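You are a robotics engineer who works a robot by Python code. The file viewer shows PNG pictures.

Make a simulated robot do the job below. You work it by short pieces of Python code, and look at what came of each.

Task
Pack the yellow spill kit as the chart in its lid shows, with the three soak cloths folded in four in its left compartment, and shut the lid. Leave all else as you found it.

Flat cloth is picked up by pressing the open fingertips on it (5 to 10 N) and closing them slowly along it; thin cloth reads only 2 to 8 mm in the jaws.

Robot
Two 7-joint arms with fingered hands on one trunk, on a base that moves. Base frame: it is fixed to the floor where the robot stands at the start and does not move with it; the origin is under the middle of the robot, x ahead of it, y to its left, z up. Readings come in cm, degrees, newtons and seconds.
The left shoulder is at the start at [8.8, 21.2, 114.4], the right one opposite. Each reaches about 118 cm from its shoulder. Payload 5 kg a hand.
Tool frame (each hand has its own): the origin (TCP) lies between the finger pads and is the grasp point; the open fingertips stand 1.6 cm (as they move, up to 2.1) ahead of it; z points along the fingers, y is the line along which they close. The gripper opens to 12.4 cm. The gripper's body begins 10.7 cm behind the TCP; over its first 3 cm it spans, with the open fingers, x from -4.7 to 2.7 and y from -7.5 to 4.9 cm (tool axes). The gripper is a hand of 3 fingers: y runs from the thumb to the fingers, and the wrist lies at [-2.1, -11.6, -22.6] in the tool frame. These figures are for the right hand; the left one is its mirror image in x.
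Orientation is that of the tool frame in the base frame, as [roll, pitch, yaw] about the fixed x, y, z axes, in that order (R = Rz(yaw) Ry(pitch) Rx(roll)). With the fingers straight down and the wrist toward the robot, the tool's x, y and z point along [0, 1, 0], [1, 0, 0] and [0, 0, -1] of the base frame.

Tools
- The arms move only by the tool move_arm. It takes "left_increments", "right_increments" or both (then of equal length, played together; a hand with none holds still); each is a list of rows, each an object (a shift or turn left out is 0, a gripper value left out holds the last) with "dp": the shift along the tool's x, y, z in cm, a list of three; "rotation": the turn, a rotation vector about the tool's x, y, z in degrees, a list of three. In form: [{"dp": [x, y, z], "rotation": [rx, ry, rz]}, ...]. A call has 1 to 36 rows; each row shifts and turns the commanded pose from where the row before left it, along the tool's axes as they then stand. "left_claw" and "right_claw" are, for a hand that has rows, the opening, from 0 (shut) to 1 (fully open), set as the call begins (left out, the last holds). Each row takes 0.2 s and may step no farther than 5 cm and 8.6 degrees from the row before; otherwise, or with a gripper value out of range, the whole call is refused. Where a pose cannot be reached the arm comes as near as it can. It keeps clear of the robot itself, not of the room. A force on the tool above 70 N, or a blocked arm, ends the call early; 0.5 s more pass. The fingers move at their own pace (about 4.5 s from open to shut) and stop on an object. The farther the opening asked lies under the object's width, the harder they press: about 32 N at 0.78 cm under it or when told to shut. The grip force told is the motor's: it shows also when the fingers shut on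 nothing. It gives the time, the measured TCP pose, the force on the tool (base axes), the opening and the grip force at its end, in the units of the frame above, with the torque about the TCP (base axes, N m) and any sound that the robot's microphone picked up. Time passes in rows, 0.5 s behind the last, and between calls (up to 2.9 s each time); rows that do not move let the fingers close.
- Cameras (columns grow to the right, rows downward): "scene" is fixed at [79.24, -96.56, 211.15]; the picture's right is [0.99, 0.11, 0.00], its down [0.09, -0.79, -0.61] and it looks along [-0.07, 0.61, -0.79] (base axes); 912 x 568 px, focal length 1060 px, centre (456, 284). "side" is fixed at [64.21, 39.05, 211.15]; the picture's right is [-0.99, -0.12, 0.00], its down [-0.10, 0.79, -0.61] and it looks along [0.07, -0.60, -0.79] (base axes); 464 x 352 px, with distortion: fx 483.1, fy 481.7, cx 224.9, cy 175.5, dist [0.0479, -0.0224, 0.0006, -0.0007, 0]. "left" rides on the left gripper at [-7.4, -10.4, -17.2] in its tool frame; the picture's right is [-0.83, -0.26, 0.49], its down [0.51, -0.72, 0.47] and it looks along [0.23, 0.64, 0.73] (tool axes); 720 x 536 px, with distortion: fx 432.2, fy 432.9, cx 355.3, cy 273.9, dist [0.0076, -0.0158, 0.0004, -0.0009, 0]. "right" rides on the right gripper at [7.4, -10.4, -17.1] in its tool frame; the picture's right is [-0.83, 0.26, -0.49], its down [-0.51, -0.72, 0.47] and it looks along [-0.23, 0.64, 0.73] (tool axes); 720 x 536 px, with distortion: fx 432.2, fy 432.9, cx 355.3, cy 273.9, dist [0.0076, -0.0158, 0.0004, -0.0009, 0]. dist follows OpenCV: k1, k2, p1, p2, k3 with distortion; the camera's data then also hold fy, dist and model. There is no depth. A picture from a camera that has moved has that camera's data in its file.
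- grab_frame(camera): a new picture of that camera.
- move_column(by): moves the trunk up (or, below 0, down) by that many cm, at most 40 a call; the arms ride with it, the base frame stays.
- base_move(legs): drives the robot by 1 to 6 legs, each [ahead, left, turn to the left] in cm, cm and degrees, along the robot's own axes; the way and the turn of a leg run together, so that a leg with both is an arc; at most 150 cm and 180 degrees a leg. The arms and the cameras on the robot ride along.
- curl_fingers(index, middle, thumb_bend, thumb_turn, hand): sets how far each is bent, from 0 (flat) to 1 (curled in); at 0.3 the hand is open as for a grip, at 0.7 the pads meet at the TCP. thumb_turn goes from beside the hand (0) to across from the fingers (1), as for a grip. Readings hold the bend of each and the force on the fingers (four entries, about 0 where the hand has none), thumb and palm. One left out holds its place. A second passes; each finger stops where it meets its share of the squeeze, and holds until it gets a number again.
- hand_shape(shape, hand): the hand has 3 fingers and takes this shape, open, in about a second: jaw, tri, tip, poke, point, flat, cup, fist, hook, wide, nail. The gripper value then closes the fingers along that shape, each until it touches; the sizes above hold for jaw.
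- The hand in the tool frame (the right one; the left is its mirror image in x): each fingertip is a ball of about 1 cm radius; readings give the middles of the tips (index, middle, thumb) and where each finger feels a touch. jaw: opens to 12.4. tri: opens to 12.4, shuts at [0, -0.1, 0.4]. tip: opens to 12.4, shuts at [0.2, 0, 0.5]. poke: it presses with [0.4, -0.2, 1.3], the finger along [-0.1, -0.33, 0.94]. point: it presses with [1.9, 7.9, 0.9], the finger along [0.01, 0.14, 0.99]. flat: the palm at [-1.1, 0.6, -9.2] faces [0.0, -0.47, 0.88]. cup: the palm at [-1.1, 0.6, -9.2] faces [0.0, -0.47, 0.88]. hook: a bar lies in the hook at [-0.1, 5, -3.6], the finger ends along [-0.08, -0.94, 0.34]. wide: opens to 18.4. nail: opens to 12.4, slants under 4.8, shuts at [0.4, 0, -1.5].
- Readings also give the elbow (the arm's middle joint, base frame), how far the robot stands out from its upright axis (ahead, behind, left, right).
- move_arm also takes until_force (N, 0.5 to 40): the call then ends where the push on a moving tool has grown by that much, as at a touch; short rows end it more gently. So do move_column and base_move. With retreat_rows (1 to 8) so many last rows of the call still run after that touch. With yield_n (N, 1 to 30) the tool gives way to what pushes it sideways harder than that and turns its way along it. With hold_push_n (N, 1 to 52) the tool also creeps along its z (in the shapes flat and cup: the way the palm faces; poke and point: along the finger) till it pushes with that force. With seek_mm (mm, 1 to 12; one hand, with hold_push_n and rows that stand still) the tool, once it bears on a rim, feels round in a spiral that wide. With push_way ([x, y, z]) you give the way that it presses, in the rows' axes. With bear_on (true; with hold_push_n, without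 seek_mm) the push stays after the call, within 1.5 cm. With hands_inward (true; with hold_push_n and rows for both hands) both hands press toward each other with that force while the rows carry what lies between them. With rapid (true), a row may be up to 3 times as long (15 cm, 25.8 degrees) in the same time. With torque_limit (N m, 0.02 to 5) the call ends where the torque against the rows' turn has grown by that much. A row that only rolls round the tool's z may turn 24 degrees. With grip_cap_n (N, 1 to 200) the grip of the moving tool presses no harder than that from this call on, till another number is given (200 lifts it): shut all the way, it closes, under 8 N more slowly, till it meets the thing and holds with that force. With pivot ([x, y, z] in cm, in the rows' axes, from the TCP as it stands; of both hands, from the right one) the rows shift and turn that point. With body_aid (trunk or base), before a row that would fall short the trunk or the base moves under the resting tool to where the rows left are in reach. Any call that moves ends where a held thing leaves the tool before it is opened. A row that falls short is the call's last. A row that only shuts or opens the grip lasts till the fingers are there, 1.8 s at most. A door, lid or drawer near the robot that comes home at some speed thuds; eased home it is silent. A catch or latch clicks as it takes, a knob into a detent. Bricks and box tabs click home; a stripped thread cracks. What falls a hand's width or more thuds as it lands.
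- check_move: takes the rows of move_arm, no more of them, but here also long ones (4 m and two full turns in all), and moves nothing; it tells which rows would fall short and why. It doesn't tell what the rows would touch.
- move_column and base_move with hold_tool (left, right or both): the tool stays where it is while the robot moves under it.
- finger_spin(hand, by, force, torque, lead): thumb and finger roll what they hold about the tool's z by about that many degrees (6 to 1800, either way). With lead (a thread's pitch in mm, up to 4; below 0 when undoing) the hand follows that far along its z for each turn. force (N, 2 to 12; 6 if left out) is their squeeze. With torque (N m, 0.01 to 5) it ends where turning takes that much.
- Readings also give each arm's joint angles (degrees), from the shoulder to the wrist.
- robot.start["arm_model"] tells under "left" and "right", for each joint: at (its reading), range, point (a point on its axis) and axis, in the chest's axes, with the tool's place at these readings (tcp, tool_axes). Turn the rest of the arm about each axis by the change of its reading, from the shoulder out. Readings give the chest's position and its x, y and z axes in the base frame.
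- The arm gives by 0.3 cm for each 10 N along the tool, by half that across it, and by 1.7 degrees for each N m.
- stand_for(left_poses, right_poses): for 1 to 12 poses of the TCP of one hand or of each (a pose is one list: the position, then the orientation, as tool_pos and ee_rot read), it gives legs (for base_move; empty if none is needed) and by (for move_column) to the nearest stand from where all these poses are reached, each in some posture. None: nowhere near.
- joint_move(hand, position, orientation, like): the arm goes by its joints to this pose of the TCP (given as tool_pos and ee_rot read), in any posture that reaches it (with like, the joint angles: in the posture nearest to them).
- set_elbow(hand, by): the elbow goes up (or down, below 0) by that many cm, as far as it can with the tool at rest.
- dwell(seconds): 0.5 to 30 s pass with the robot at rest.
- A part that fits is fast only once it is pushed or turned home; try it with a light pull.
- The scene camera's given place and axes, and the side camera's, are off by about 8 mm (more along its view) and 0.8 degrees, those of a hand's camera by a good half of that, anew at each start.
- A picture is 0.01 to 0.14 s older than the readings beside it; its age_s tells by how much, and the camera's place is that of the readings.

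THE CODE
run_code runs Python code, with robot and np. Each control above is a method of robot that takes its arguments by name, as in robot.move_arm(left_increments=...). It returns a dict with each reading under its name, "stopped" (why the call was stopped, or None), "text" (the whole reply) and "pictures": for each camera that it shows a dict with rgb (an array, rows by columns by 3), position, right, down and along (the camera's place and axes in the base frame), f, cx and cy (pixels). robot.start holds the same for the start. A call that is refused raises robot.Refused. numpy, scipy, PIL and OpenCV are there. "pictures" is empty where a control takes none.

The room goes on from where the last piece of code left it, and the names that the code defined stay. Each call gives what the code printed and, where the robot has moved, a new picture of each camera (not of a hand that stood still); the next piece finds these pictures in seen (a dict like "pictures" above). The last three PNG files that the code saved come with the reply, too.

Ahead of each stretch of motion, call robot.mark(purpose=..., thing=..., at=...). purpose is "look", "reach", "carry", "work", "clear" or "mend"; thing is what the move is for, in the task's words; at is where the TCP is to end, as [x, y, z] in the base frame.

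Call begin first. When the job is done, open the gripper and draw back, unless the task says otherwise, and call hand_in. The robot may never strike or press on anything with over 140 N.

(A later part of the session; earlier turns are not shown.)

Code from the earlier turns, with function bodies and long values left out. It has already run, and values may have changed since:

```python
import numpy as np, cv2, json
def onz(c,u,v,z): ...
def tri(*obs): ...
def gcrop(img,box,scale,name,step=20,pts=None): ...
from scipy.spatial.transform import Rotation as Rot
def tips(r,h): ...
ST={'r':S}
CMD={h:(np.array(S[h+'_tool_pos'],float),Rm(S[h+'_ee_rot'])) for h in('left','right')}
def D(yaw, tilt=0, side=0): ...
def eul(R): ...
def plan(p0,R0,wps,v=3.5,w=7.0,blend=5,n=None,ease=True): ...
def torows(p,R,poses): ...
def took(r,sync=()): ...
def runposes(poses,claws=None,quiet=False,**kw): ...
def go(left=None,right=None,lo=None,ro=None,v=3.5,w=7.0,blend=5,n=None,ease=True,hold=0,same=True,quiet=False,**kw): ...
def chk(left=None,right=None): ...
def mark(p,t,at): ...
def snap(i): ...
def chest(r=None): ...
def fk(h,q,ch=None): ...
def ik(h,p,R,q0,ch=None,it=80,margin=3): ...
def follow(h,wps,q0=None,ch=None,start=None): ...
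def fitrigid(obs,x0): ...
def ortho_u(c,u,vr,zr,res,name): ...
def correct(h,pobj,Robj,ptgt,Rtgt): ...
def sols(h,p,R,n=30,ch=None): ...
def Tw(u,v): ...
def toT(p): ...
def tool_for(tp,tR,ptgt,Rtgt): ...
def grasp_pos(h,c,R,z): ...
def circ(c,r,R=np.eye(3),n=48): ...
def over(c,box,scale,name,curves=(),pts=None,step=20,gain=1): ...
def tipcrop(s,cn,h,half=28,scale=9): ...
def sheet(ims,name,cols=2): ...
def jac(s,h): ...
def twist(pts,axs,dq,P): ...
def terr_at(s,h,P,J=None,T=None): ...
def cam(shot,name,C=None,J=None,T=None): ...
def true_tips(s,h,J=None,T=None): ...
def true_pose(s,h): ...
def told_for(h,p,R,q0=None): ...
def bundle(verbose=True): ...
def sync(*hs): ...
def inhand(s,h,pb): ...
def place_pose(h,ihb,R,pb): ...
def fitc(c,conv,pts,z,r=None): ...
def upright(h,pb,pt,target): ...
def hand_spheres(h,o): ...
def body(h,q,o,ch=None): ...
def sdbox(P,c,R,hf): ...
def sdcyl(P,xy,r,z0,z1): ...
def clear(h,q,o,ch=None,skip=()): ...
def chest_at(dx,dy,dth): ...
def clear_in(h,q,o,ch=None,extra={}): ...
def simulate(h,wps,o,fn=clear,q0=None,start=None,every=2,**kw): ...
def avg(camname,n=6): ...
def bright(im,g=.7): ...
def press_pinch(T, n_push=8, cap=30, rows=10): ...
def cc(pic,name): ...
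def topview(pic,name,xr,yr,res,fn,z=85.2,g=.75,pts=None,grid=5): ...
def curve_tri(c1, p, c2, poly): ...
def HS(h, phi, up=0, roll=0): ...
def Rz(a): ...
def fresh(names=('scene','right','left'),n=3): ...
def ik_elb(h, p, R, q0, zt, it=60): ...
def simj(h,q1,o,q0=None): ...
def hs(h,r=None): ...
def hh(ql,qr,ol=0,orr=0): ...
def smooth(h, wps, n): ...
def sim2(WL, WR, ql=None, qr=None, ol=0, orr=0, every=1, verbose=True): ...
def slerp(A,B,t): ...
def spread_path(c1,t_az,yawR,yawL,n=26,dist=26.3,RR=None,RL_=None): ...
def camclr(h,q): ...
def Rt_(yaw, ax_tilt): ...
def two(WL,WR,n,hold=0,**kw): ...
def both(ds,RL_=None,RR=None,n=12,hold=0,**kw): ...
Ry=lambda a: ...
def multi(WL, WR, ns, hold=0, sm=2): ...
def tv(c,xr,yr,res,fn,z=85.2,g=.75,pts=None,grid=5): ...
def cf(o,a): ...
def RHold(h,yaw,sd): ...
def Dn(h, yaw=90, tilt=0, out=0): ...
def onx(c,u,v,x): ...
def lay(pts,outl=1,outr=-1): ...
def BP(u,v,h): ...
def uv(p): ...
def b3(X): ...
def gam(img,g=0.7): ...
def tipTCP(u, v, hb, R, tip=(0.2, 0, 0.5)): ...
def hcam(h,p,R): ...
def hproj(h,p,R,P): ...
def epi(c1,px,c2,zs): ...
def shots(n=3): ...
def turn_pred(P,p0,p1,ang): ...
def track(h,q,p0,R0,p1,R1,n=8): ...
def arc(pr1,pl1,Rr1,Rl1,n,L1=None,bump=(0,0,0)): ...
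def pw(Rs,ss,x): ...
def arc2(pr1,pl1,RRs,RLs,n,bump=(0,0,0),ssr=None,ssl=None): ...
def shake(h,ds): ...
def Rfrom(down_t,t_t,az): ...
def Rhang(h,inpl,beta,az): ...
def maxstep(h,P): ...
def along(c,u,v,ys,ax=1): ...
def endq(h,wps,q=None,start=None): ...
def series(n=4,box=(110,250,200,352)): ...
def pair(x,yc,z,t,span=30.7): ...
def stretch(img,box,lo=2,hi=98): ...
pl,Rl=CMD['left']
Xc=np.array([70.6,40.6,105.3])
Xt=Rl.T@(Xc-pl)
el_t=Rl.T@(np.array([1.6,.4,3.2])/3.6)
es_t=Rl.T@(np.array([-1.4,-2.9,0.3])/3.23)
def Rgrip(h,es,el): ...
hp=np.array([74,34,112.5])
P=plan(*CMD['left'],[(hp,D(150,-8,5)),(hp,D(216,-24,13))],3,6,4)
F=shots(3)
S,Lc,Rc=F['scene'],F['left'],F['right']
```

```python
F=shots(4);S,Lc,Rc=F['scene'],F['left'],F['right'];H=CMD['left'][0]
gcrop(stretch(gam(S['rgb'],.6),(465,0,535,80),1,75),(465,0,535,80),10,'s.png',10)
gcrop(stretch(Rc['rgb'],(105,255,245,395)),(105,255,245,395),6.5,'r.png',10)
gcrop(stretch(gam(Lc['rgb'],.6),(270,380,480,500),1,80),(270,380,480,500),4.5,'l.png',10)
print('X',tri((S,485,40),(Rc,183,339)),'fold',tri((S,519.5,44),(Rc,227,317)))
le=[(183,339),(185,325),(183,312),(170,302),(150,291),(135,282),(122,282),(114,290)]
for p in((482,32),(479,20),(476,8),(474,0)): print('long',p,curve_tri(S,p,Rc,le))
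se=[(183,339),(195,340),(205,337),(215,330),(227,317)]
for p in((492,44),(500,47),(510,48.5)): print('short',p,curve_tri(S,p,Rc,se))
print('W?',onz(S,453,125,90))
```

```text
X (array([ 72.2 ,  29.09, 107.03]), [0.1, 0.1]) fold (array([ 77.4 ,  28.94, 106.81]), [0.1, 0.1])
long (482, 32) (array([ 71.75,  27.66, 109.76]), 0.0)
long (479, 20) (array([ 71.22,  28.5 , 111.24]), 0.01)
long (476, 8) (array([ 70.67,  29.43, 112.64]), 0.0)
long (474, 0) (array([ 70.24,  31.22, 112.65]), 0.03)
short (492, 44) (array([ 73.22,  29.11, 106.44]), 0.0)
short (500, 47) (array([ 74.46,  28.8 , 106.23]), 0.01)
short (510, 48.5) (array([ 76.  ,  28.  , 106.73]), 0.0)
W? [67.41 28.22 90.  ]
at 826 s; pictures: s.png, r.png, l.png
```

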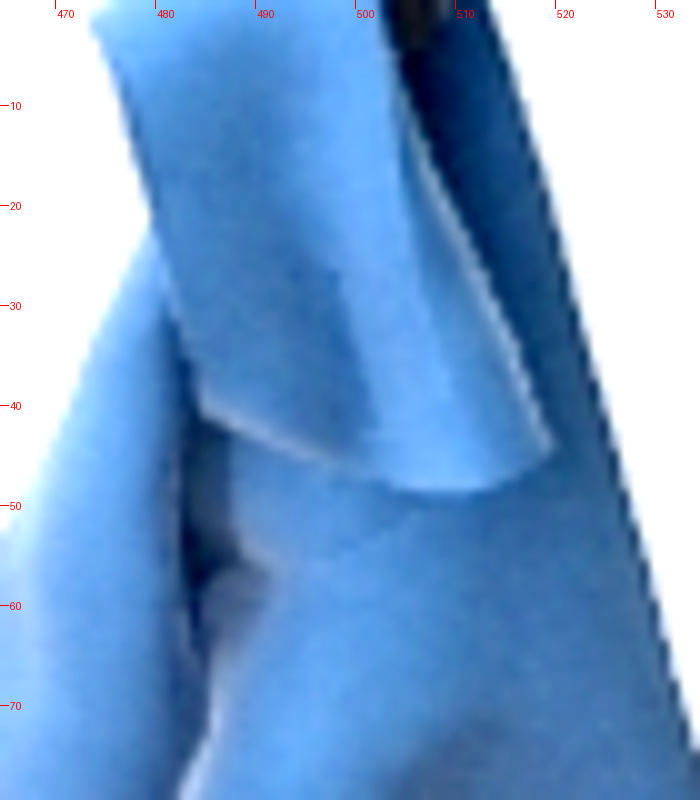

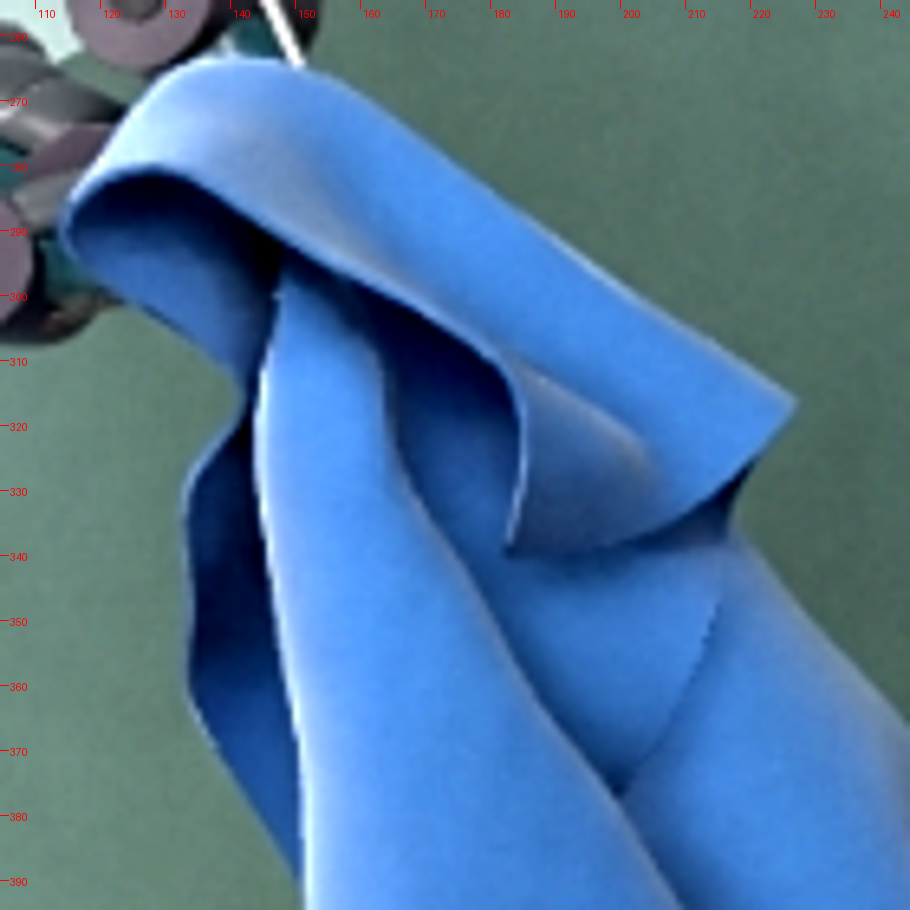

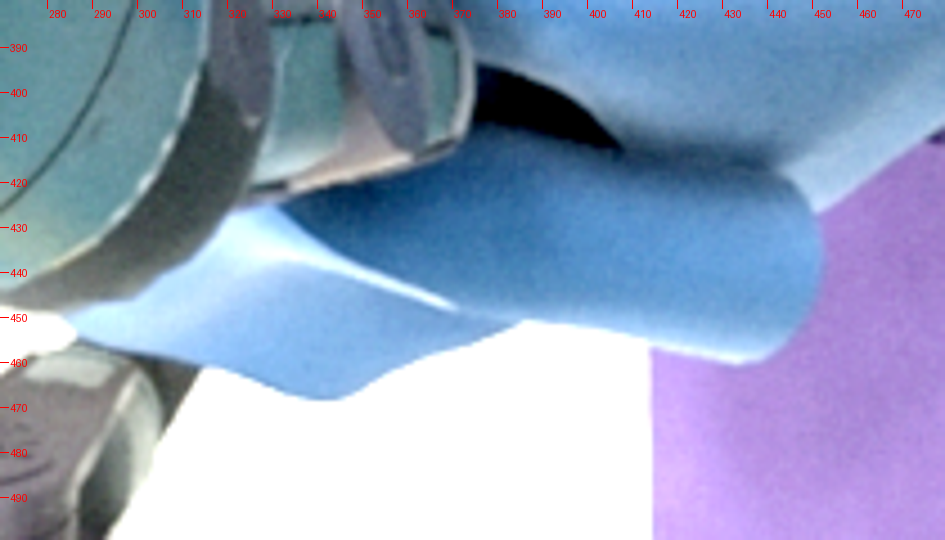

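```python
g=np.array([74.3,27.9,109.1])
for phi,up in((34,-10),(40,-10)):
    Rr=HS('right',phi,up);W=[(np.array([64.5,22,108.]),HS('right',phi+14,-14,-8)),(np.array([67.5,27.6,109.6]),HS('right',phi+4,up)),(g,Rr)]
    P=plan(*CMD['right'],W,2.2,5,3);q=np.array(ST['r']['right_joint angles'],float);mn=[0,99,0]
    for p_,R_ in P:
        q,e,pts=ik('right',p_,R_,q,it=25);mn=[max(mn[0],e),min(mn[1],hh(np.array(ST['r']['left_joint angles']),q,0,4)),min(mn[2],q[5])]
    print(phi,q.round(0),mn,pts[3].round(0))
    print(robot.check_move(right_increments=torows(*CMD['right'],P))['text'][:300])
for p,R_ in P[-7:]: print(p.round(1),(p+R_@[0,-3.0,.3]).round(1),(p+R_@[.85,3.0,.45]).round(1))
```

```text
34 [  80.   -2.  -80.  102.  -28. -101.  159.] [np.float64(0.009928869462245086), 2.3, np.float64(-103.9934885634951)] [ 51. -18. 101.]
every row is in reach
right fingertips at the last pose, as now bent (base frame): [[76.7, 25.5, 110.0], [76.3, 25.2, 107.7], [72.7, 30.9, 109.2]]
40 [ 81.   1. -81. 105. -24. -96. 160.] [np.float64(0.009477507858512181), 2.5, np.float64(-98.42058976821937)] [ 51. -21. 101.]
every row is in reach
right fingertips at the last pose, as now bent (base frame): [[76.9, 25.7, 110.1], [76.6, 25.5, 107.7], [72.4, 30.7, 109.2]]
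[ 65.4  23.4 108.4] [ 63.2  25.5 108. ] [ 68.   22.2 109.4]
[ 66.3  25.3 108.9] [ 64.2  27.5 108.7] [ 68.9  23.8 109.9]
[ 67.7  26.8 109.3] [ 65.7  29.2 109.2] [ 70.2  25.2 110.1]
[ 69.6  27.6 109.4] [ 67.8  30.  109.4] [ 72.1  25.8 110.2]
[ 71.7  27.8 109.3] [ 70.   30.2 109.2] [ 74.2  25.9 110. ]
[ 73.4  27.9 109.2] [ 71.7  30.3 109.1] [ 75.8  26.  109.9]
[ 74.3  27.9 109.1] [ 72.6  30.4 109. ] [ 76.7  26.  109.9]
at 826 s; pictures: scene, side
```

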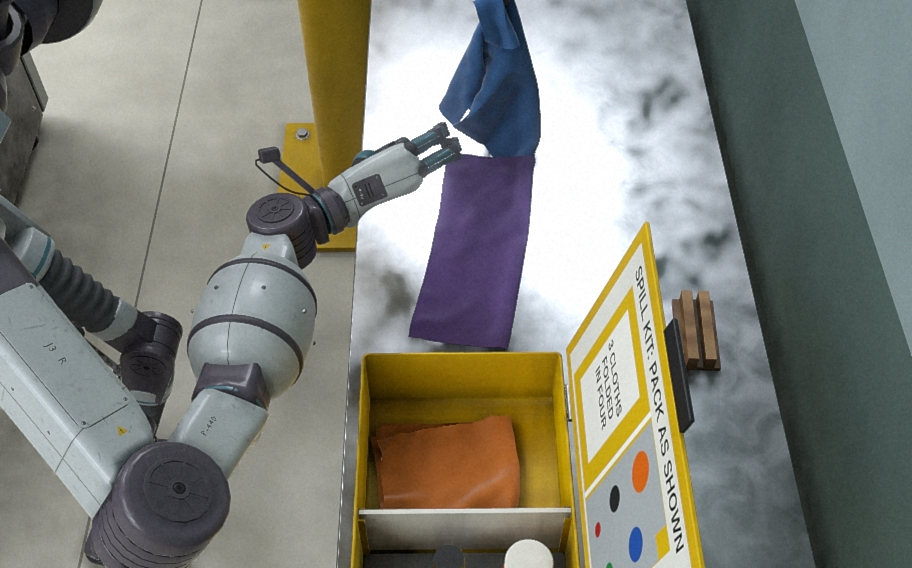

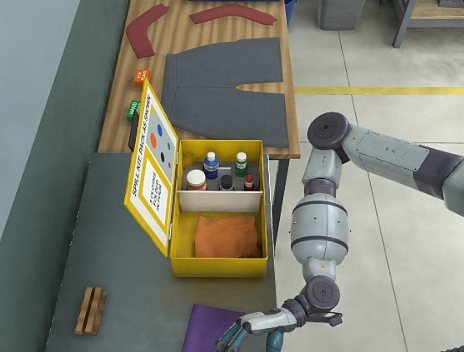

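```python
phi=33
W=[(np.array([64.5,22,108.]),HS('right',phi+14,-14,-8)),(np.array([67.6,27.4,109.6]),HS('right',phi+2,-10))]
mark('reach','blue soak cloth',g)
r=go(right=W,ro=4.0,v=2.4,w=5,blend=3,hold=2)
F=shots(3);S,Lc,Rc=F['scene'],F['left'],F['right']
gcrop(gam(Rc['rgb'],.5),(140,260,440,536),3.2,'r.png',20)
gcrop(gam(S['rgb'],.6),(410,0,560,110),6,'s.png',10)
```

```text
right pos [ 67.59  27.37 109.7 ] rot [180.  -80.2  34.9] F [-4.1 -0.5 -0.5] T [ 0.   -0.1  -0.03] open 3.95 grip 0.0 elb [ 49. -18.  98.] q [  76.   -2.  -81.  110.  -32. -107.  155.]
  | right joints allow a turn about the tool's z of: [70.0, -240.0]
at 830 s; pictures: scene, right, side, r.png, s.png
```

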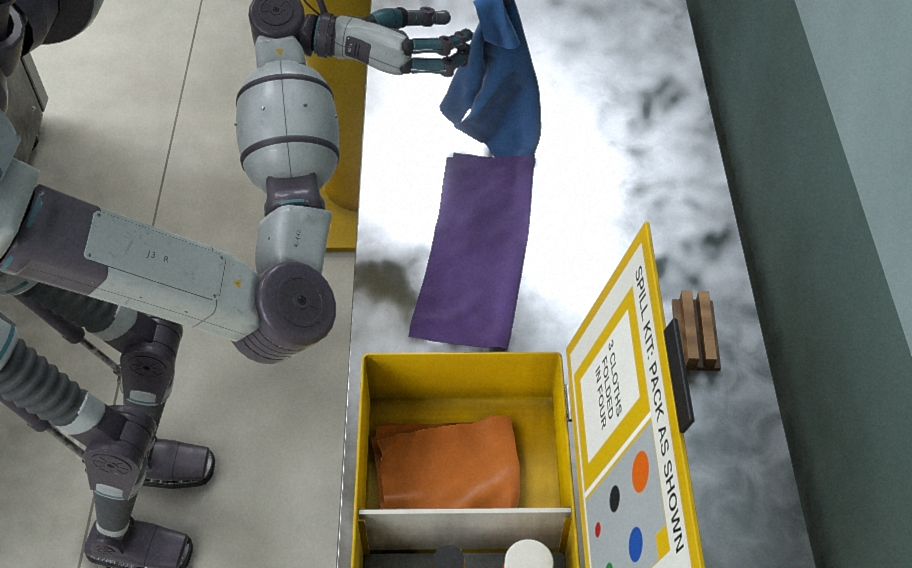

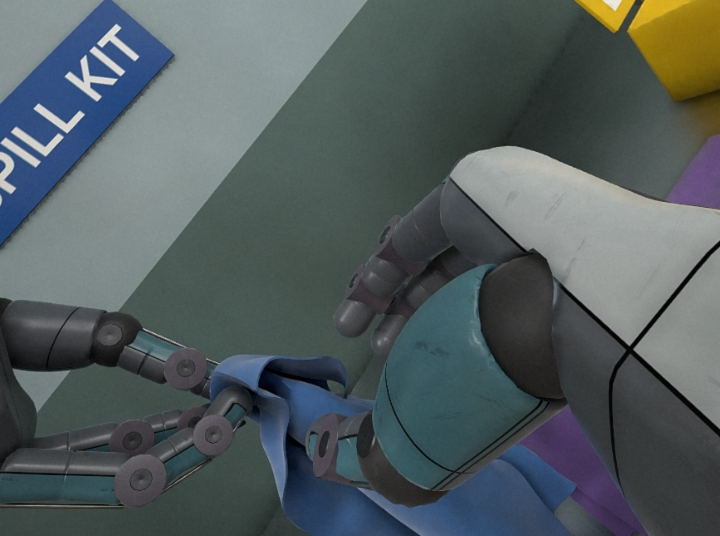

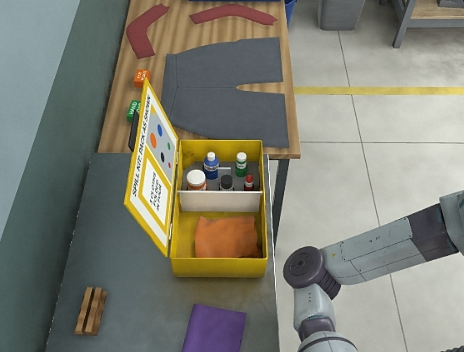

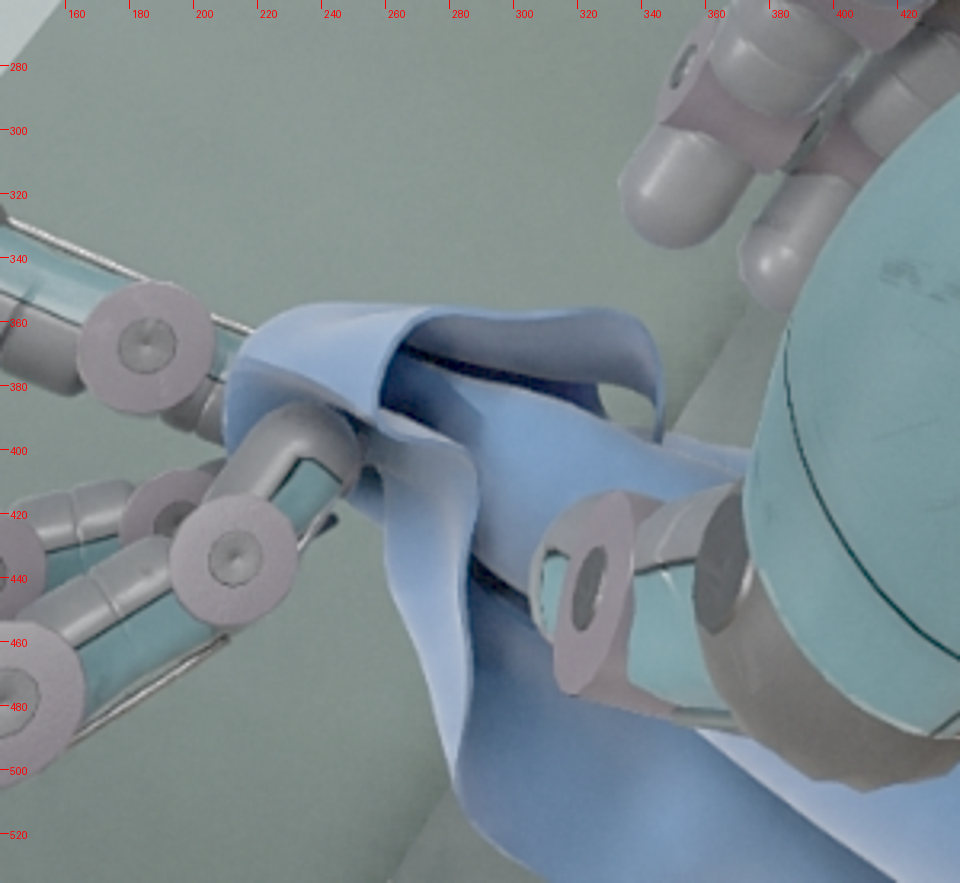

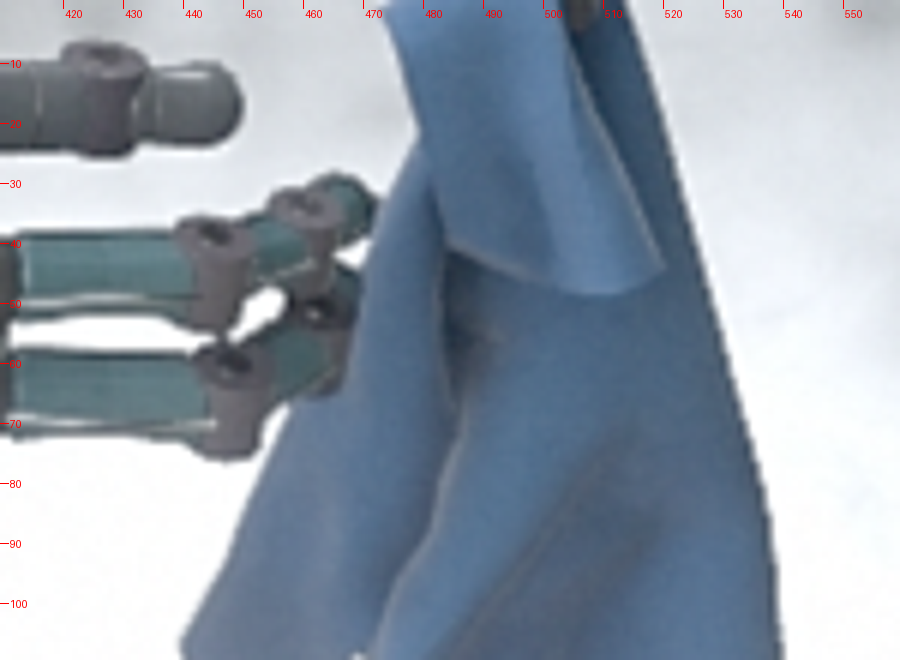

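```python
R0=hcam('right',np.array([65.02,9.99,104.09]),HS('right',70,-20,-30));R0=dict(Rc,**{k:R0[k] for k in('position','right','down','along')})
print('check X',tri((R0,183,339),(Rc,346,398)),'bend',curve_tri(R0,(184,315),Rc,[(275,356),(325,356),(340,364),(346,385)]))
up_=[(270,372),(300,381),(320,387),(340,394),(375,408)]
for p in((160,302),(164,320),(172,340),(185,358),(200,378)): print('inner -y side',p,curve_tri(R0,p,Rc,up_))
for p in((148,297),(144,320),(146,350),(151,390)): print('left sil',p,curve_tri(R0,p,Rc,[(270,400),(287,432),(305,445),(360,490)]))
for p in((479,22),(475,35),(465,65)): print('scene sil',p,curve_tri(S,p,R0,[(148,297),(144,320),(146,350),(151,390),(160,470)]))
for p in((481,30),(484,45),(484,62)): print('scene sil2',p,curve_tri(S,p,R0,[(160,302),(164,320),(172,340),(185,358),(200,378),(225,430)]))
```

```text
check X (array([ 72.46,  29.61, 106.78]), [0.02, 0.02]) bend (array([ 72.36,  28.17, 108.63]), 0.0)
inner -y side (160, 302) (array([ 72.65,  30.38, 110.33]), 0.01)
inner -y side (164, 320) (array([ 71.75,  29.78, 108.88]), 0.01)
inner -y side (172, 340) (array([ 71.18,  29.29, 107.17]), 0.02)
inner -y side (185, 358) (array([ 71.36,  29.04, 105.43]), 0.02)
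inner -y side (200, 378) (array([ 72.61,  29.38, 103.79]), 0.74)
left sil (148, 297) (array([ 72.83,  31.92, 110.83]), 0.29)
left sil (144, 320) (array([ 72.2 ,  32.6 , 109.42]), 0.01)
left sil (146, 350) (array([ 71.31,  32.9 , 107.03]), 0.04)
left sil (151, 390) (array([ 70.31,  33.15, 103.91]), 0.02)
scene sil (479, 22) (array([ 71.01,  31.7 , 108.33]), 0.0)
scene sil (475, 35) (array([ 70.38,  32.65, 105.06]), 0.01)
scene sil (465, 65) (array([68.73, 34.49, 97.42]), 0.05)
scene sil2 (481, 30) (array([ 71.48,  29.49, 108.64]), 0.0)
scene sil2 (484, 45) (array([ 71.97,  29.87, 105.53]), 0.01)
scene sil2 (484, 62) (array([ 72.1 ,  29.46, 102.51]), 0.04)
at 830 s; pictures: none, as the robot has not moved
```

```python
pl,Rl=CMD['left'];Rn=Rot.from_euler('x',-22,degrees=True).as_matrix()@Rl
print((Rot.from_euler('x',-22,degrees=True).apply([-1.8,-5.5,-4.5])).round(1))
pn=pl+[0.3,1.2,-1.2]
print(endq('left',[(pn,Rn)])[:3]);P=plan(pl,Rl,[(pn,Rn)],2,3.5)
print(robot.check_move(left_increments=torows(*CMD['left'],P))['text'][:200])
mark('work','blue soak cloth',pn)
r=runposes({'left':P+[P[-1]]*4})
F=shots(3);S,Lc,Rc=F['scene'],F['left'],F['right']
gcrop(gam(Rc['rgb'],.5),(180,280,420,480),4,'r.png',10)
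gcrop(gam(S['rgb'],.6),(430,0,550,90),8,'s.png',10)
```

```text
[-1.8 -6.8 -2.1]
(array([ 131.98,   62.09, -105.59,   86.85,  120.12,  -98.71,  141.7 ]), np.float64(0.0), np.float64(8.8))
every row is in reach
left fingertips at the last pose, as now bent (base frame): [[74.8, 35.5, 110.0], [72.7, 34.6, 111.2], [74.7, 34.5, 111.5]]
left pos [ 74.25  35.24 111.24] rot [-135.3  -22.1 -155.2] F [ 0.2  1.3 -0.7] T [-0.22  0.05 -0.02] open 0.0 grip 29.6 elb [ 36.  60. 134.] q [ 132.   62. -106.   87.  120.  -99.  142.]
  | left joints allow a turn about the tool's z of: [300.0, -50.0]
at 834 s; pictures: scene, left, side, r.png, s.png
```

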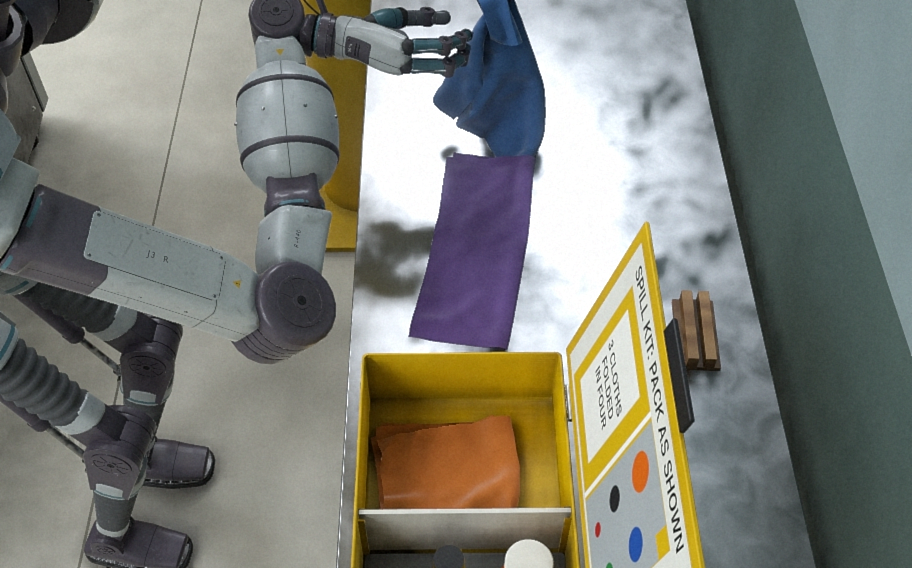

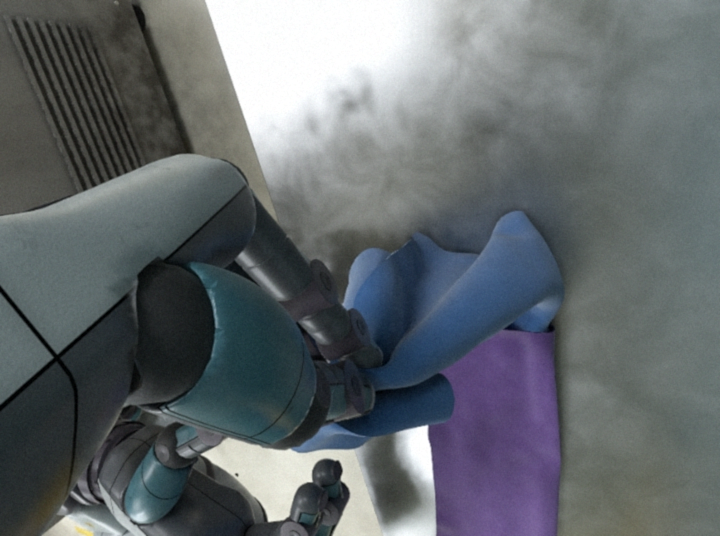

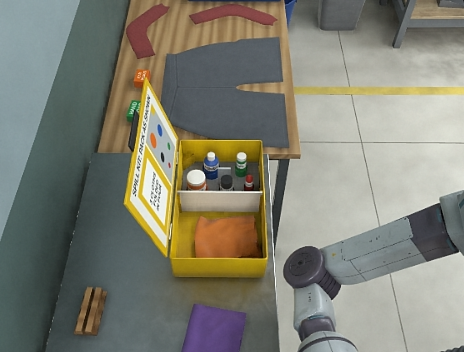

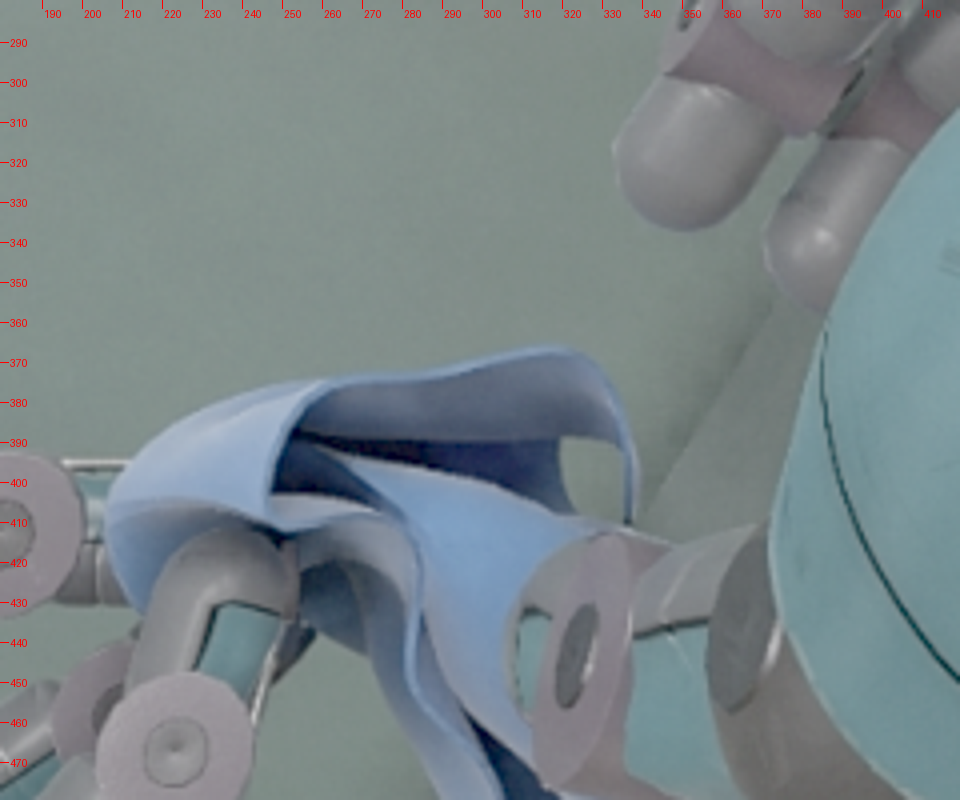

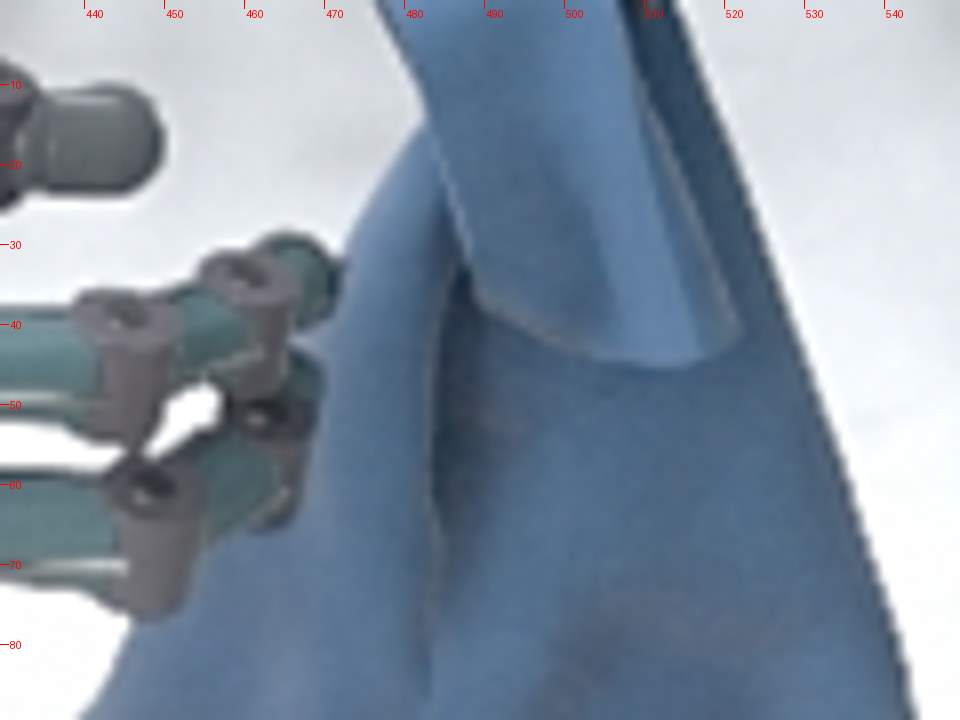

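```python
print('X',tri((S,489.5,37),(Rc,336,410)))
le=[(336,410),(338,397),(333,380),(323,368),(310,367),(290,373),(262,375),(250,388)]
for p in((488,32),(486,25),(483,14),(480,6),(477,0)): print('long',p,curve_tri(S,p,Rc,le))
for p in((323,368),(310,367),(290,373),(333,380)): print('long r',p,curve_tri(Rc,p,S,[(489.5,37),(488,32),(486,25),(483,14),(477,0)]))
se=[(336,410),(335,392),(327,389),(319,390),(321,405)]
for p in((497,42),(505,44.5),(515,45),(522,40)): print('short',p,curve_tri(S,p,Rc,se))
for p in((290,398),(305,402),(320,408),(345,414)): print('inner',p,curve_tri(Rc,p,S,[(484,12),(486,25),(486,35),(484,45),(483,62)]))
```

```text
X (array([ 72.76,  30.47, 106.69]), [0.06, 0.06])
long (488, 32) (array([ 72.57,  28.95, 108.78]), 0.0)
long (486, 25) (array([ 72.23,  29.15, 109.9 ]), 0.0)
long (483, 14) (array([ 71.67,  30.08, 111.11]), 0.02)
long (480, 6) (array([ 71.17,  30.59, 112.14]), 0.01)
long (477, 0) (array([ 70.66,  31.33, 112.63]), 0.0)
long r (323, 368) (array([ 72.51,  28.85, 109.14]), 0.01)
long r (310, 367) (array([ 72.2 ,  29.18, 109.98]), 0.0)
long r (290, 373) (array([ 71.76,  29.98, 110.93]), 0.01)
long r (333, 380) (array([ 72.72,  29.13, 108.06]), 0.01)
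short (497, 42) (array([ 73.96,  30.59, 105.9 ]), 0.19)
short (505, 44.5) (array([ 75.17,  30.81, 105.28]), 0.15)
short (515, 45) (array([ 76.67,  30.18, 105.64]), 0.0)
short (522, 40) (array([ 77.65,  30.79, 106.12]), 0.05)
inner (290, 398) (array([ 71.84,  31.14, 110.06]), 0.02)
inner (305, 402) (array([ 72.03,  30.93, 109.07]), 0.0)
inner (320, 408) (array([ 72.15,  30.79, 108.02]), 0.0)
inner (345, 414) (array([ 72.12,  30.31, 106.44]), 0.01)
at 834 s; pictures: none, as the robot has not moved
```

```python
Rr=HS('right',32,-11)
W=[(np.array([70.5,27.75,109.5]),Rr),(np.array([74.6,27.9,109.05]),Rr)]
P=[CMD['right']]*2+plan(*CMD['right'],W,1.1,4,2)
mark('reach','blue soak cloth',W[-1][0])
r=runposes({'right':P+[P[-1]]*2},{'right':3.0/12.4})
print(tips(r,'right'))
F=shots(3);S,Lc,Rc=F['scene'],F['left'],F['right']
gcrop(gam(Rc['rgb'],.5),(200,260,460,500),3.6,'r.png',10)
gcrop(gam(S['rgb'],.6),(440,0,560,90),8,'s.png',10)
gcrop(gam(Lc['rgb'],.5),(220,340,500,536),3.4,'l.png',10)
```

```text
right pos [ 74.63  27.8  109.14] rot [178.9 -79.4  33. ] F [-3.9 -0.5 -0.3] T [ 0.   -0.08 -0.01] open 2.91 grip 0.0 elb [ 51. -17. 101.] q [  81.   -3.  -80.  101.  -27. -104.  159.]
  | right joints allow a turn about the tool's z of: [60.0, -240.0]
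[[ 76.47  25.98 109.94]
 [ 76.14  25.85 107.58]
 [ 73.55  30.3  109.08]]
at 838 s; pictures: scene, right, side, r.png, s.png, l.png
```

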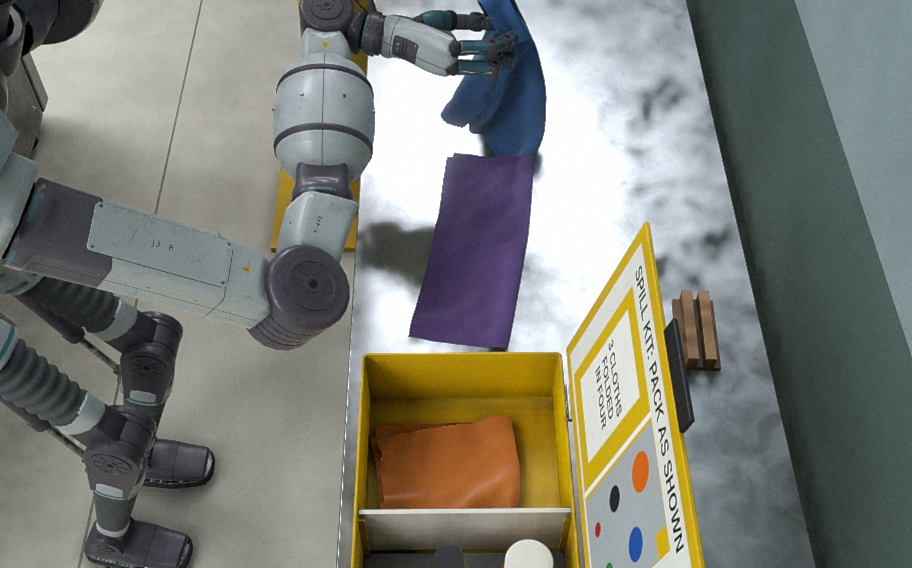

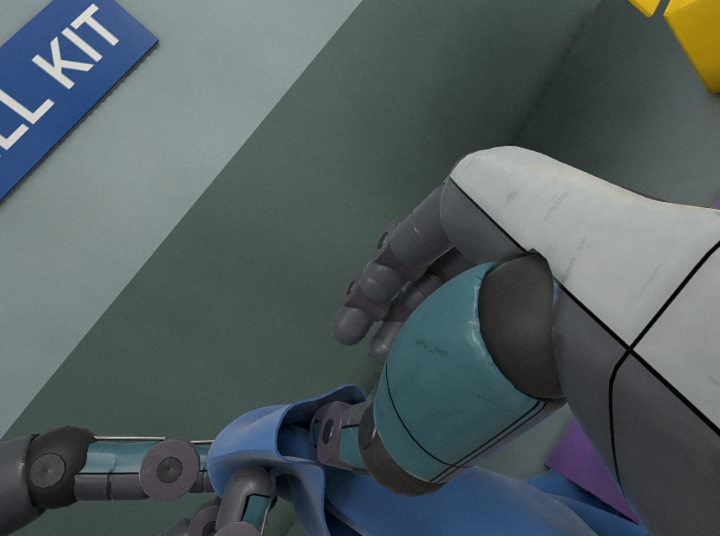

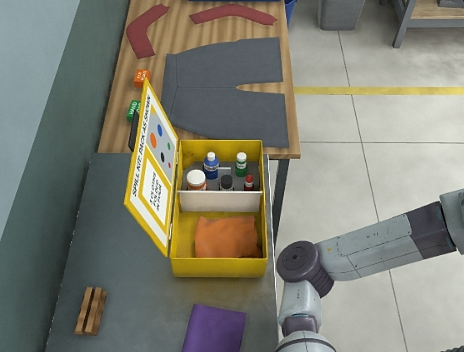

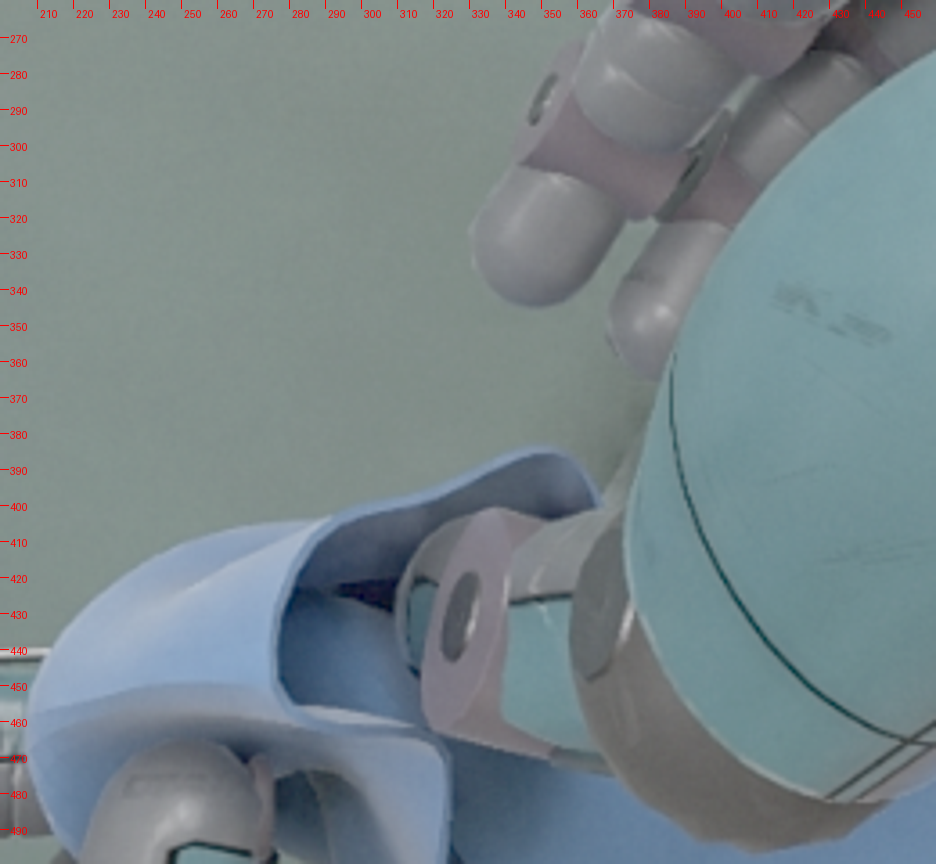

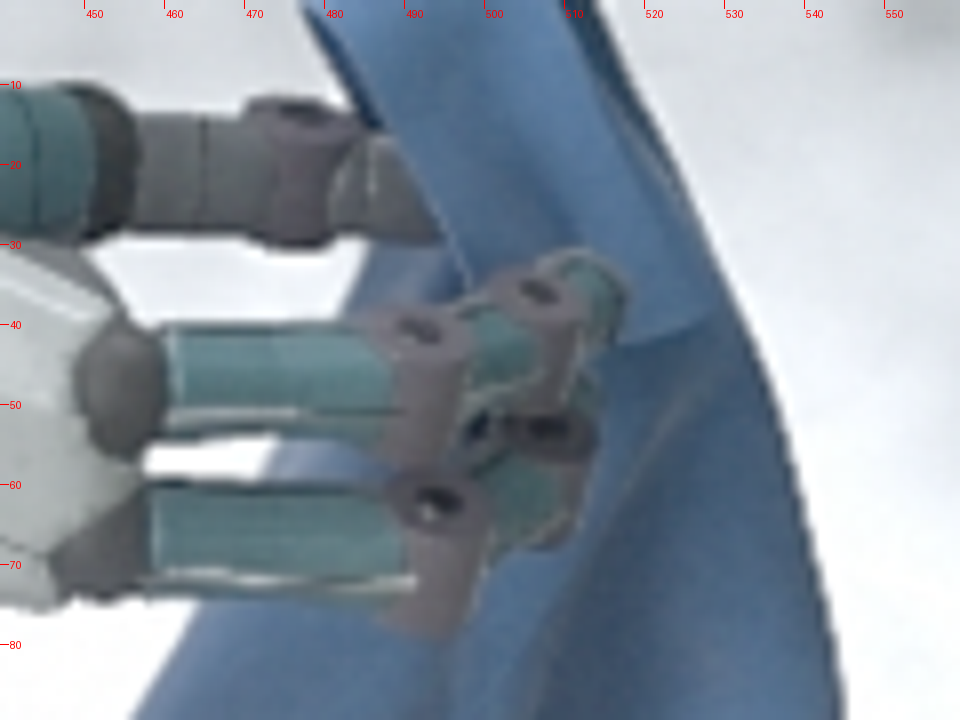

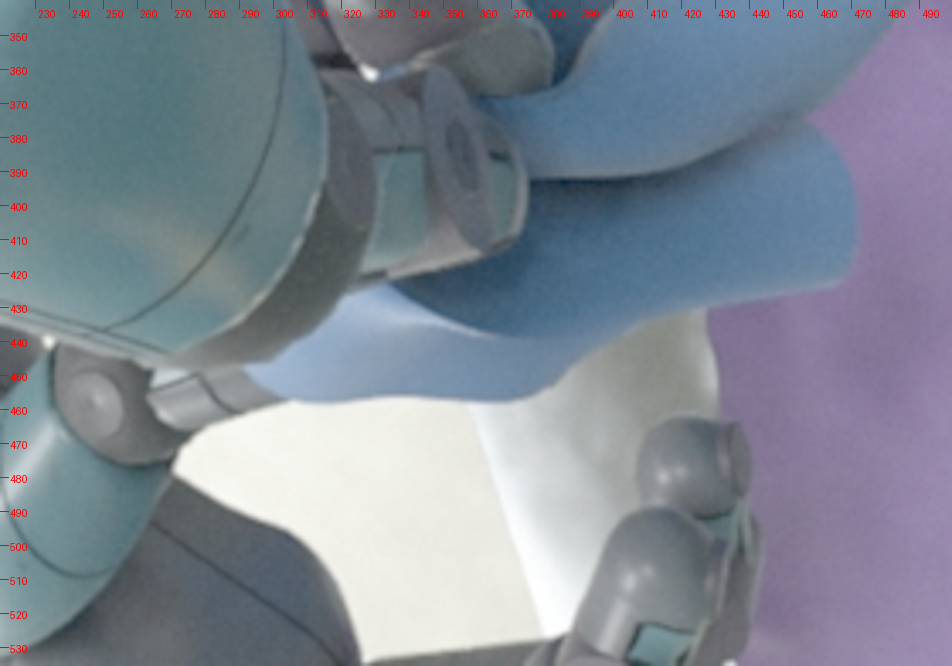

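```python
p,R_=CMD['right'];P=plan(p,R_,[(p+[1.5,.3,-.1],R_)],n=4,ease=False)
r=runposes({'right':P+[P[-1]]*5},{'right':0},grip_cap_n=30)
print(r['right_fingertips'])
F=shots(3);S,Lc,Rc=F['scene'],F['left'],F['right']
gcrop(gam(Rc['rgb'],.5),(200,260,460,500),3.6,'r.png',10)
gcrop(gam(S['rgb'],.6),(440,0,560,90),8,'s.png',10)
gcrop(gam(Lc['rgb'],.5),(220,340,500,536),3.4,'l.png',10)
```

```text
right pos [ 76.11  28.18 109.02] rot [178.9 -79.4  33. ] F [-4.  -0.8 -0.4] T [-0.03 -0.1   0.06] open 0.0 grip 30.4 elb [ 51. -17. 101.] q [  81.   -3.  -80.   99.  -27. -102.  159.]
  | right joints allow a turn about the tool's z of: [60.0, -250.0]
[[0.88, 0.52, 0.62], [-1.51, 0.17, 0.31], [-0.18, -0.35, 0.32]]
at 841 s; pictures: scene, right, side, r.png, s.png, l.png
```

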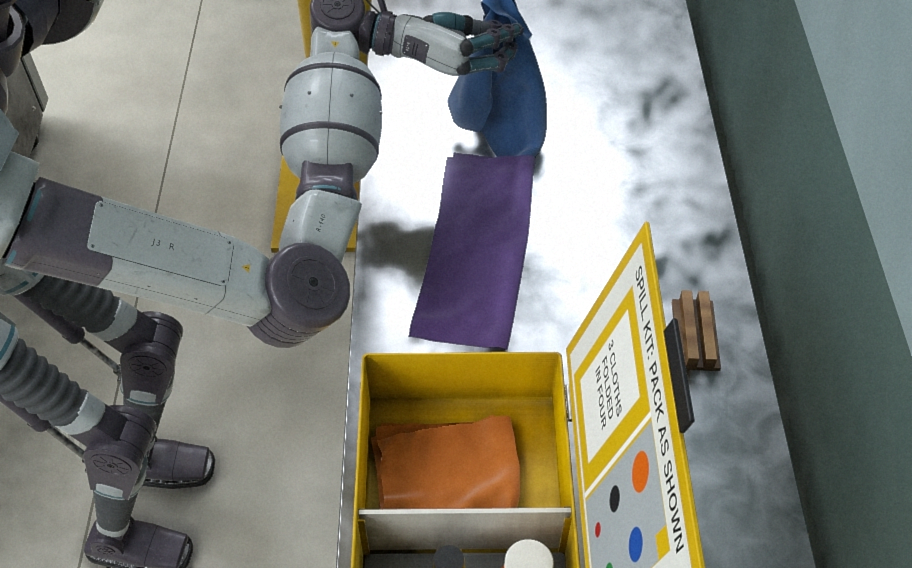

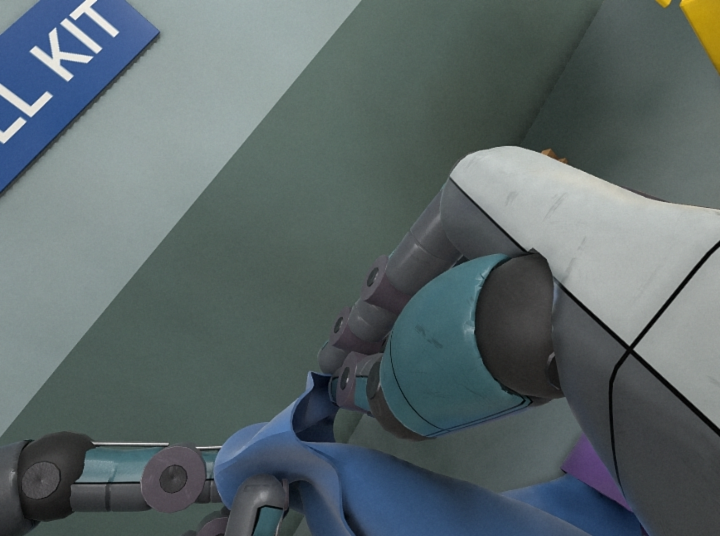

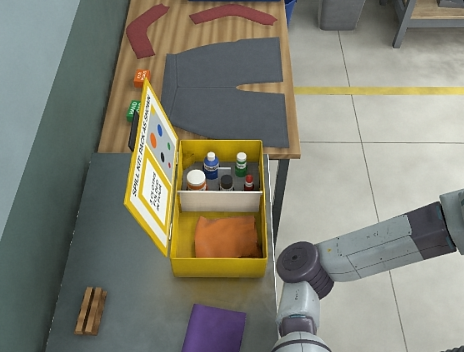

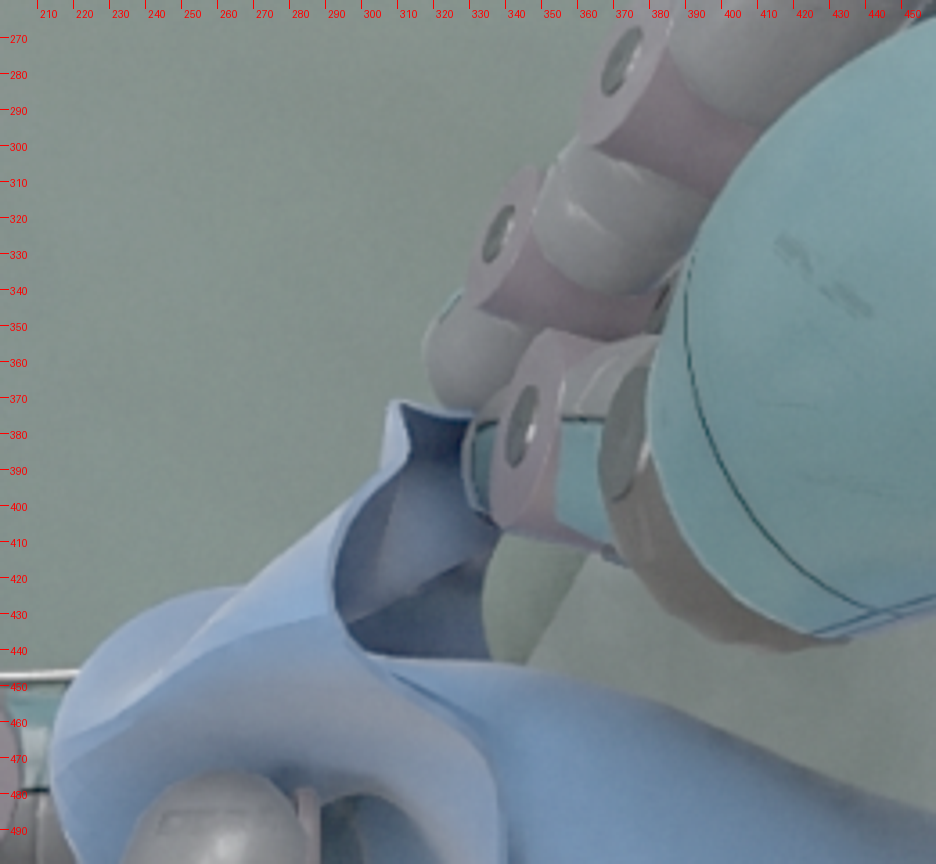

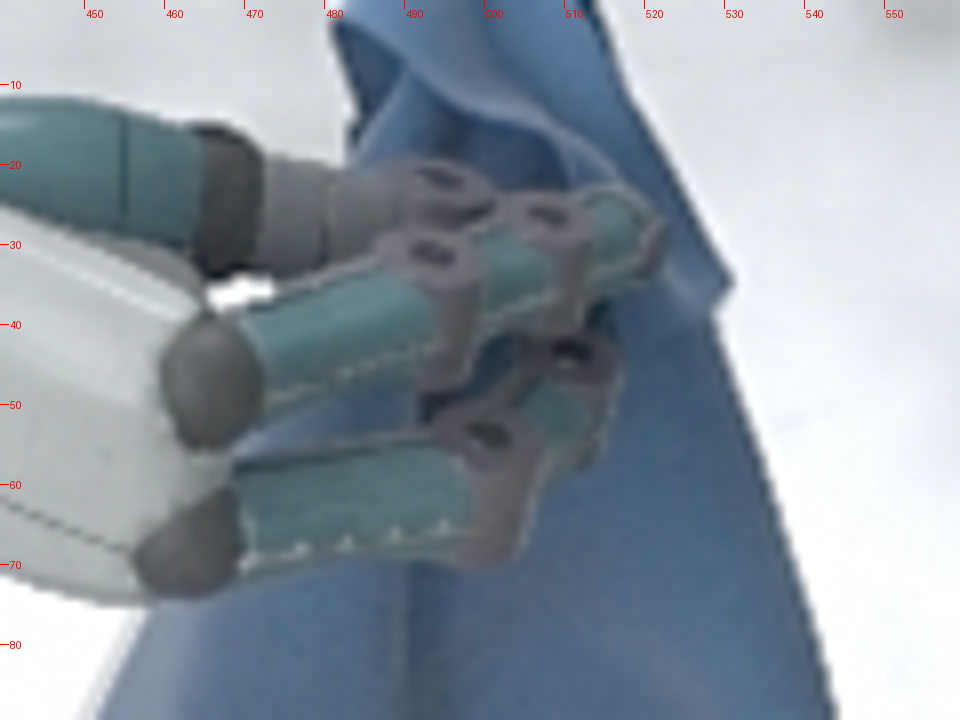

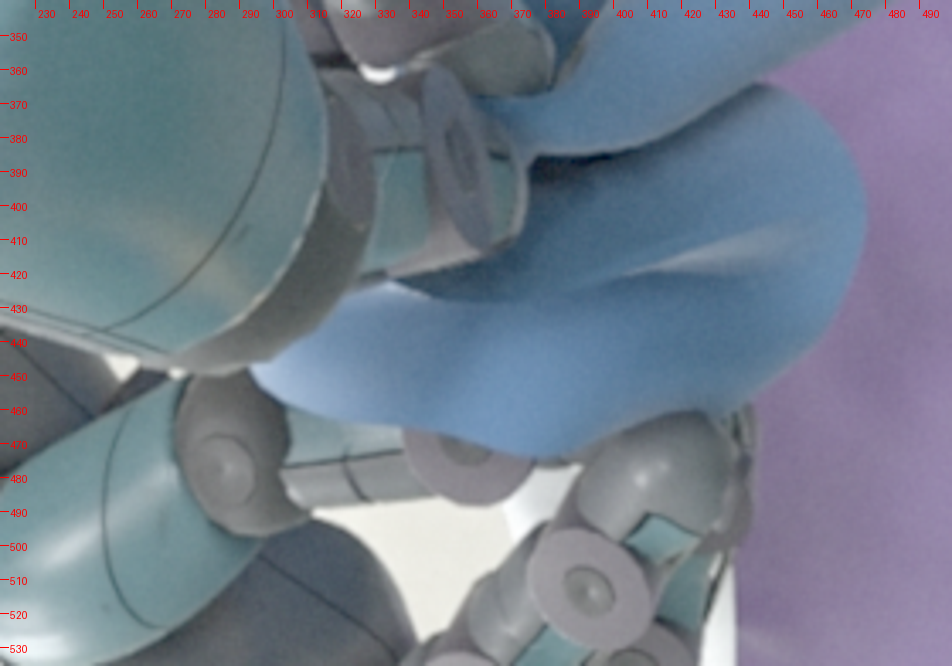

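```python
import inspect
F=shots(3)
print(F.keys())
```

```text
dict_keys(['scene', 'left', 'right', 'side'])
at 842 s; pictures: none, as the robot has not moved
```

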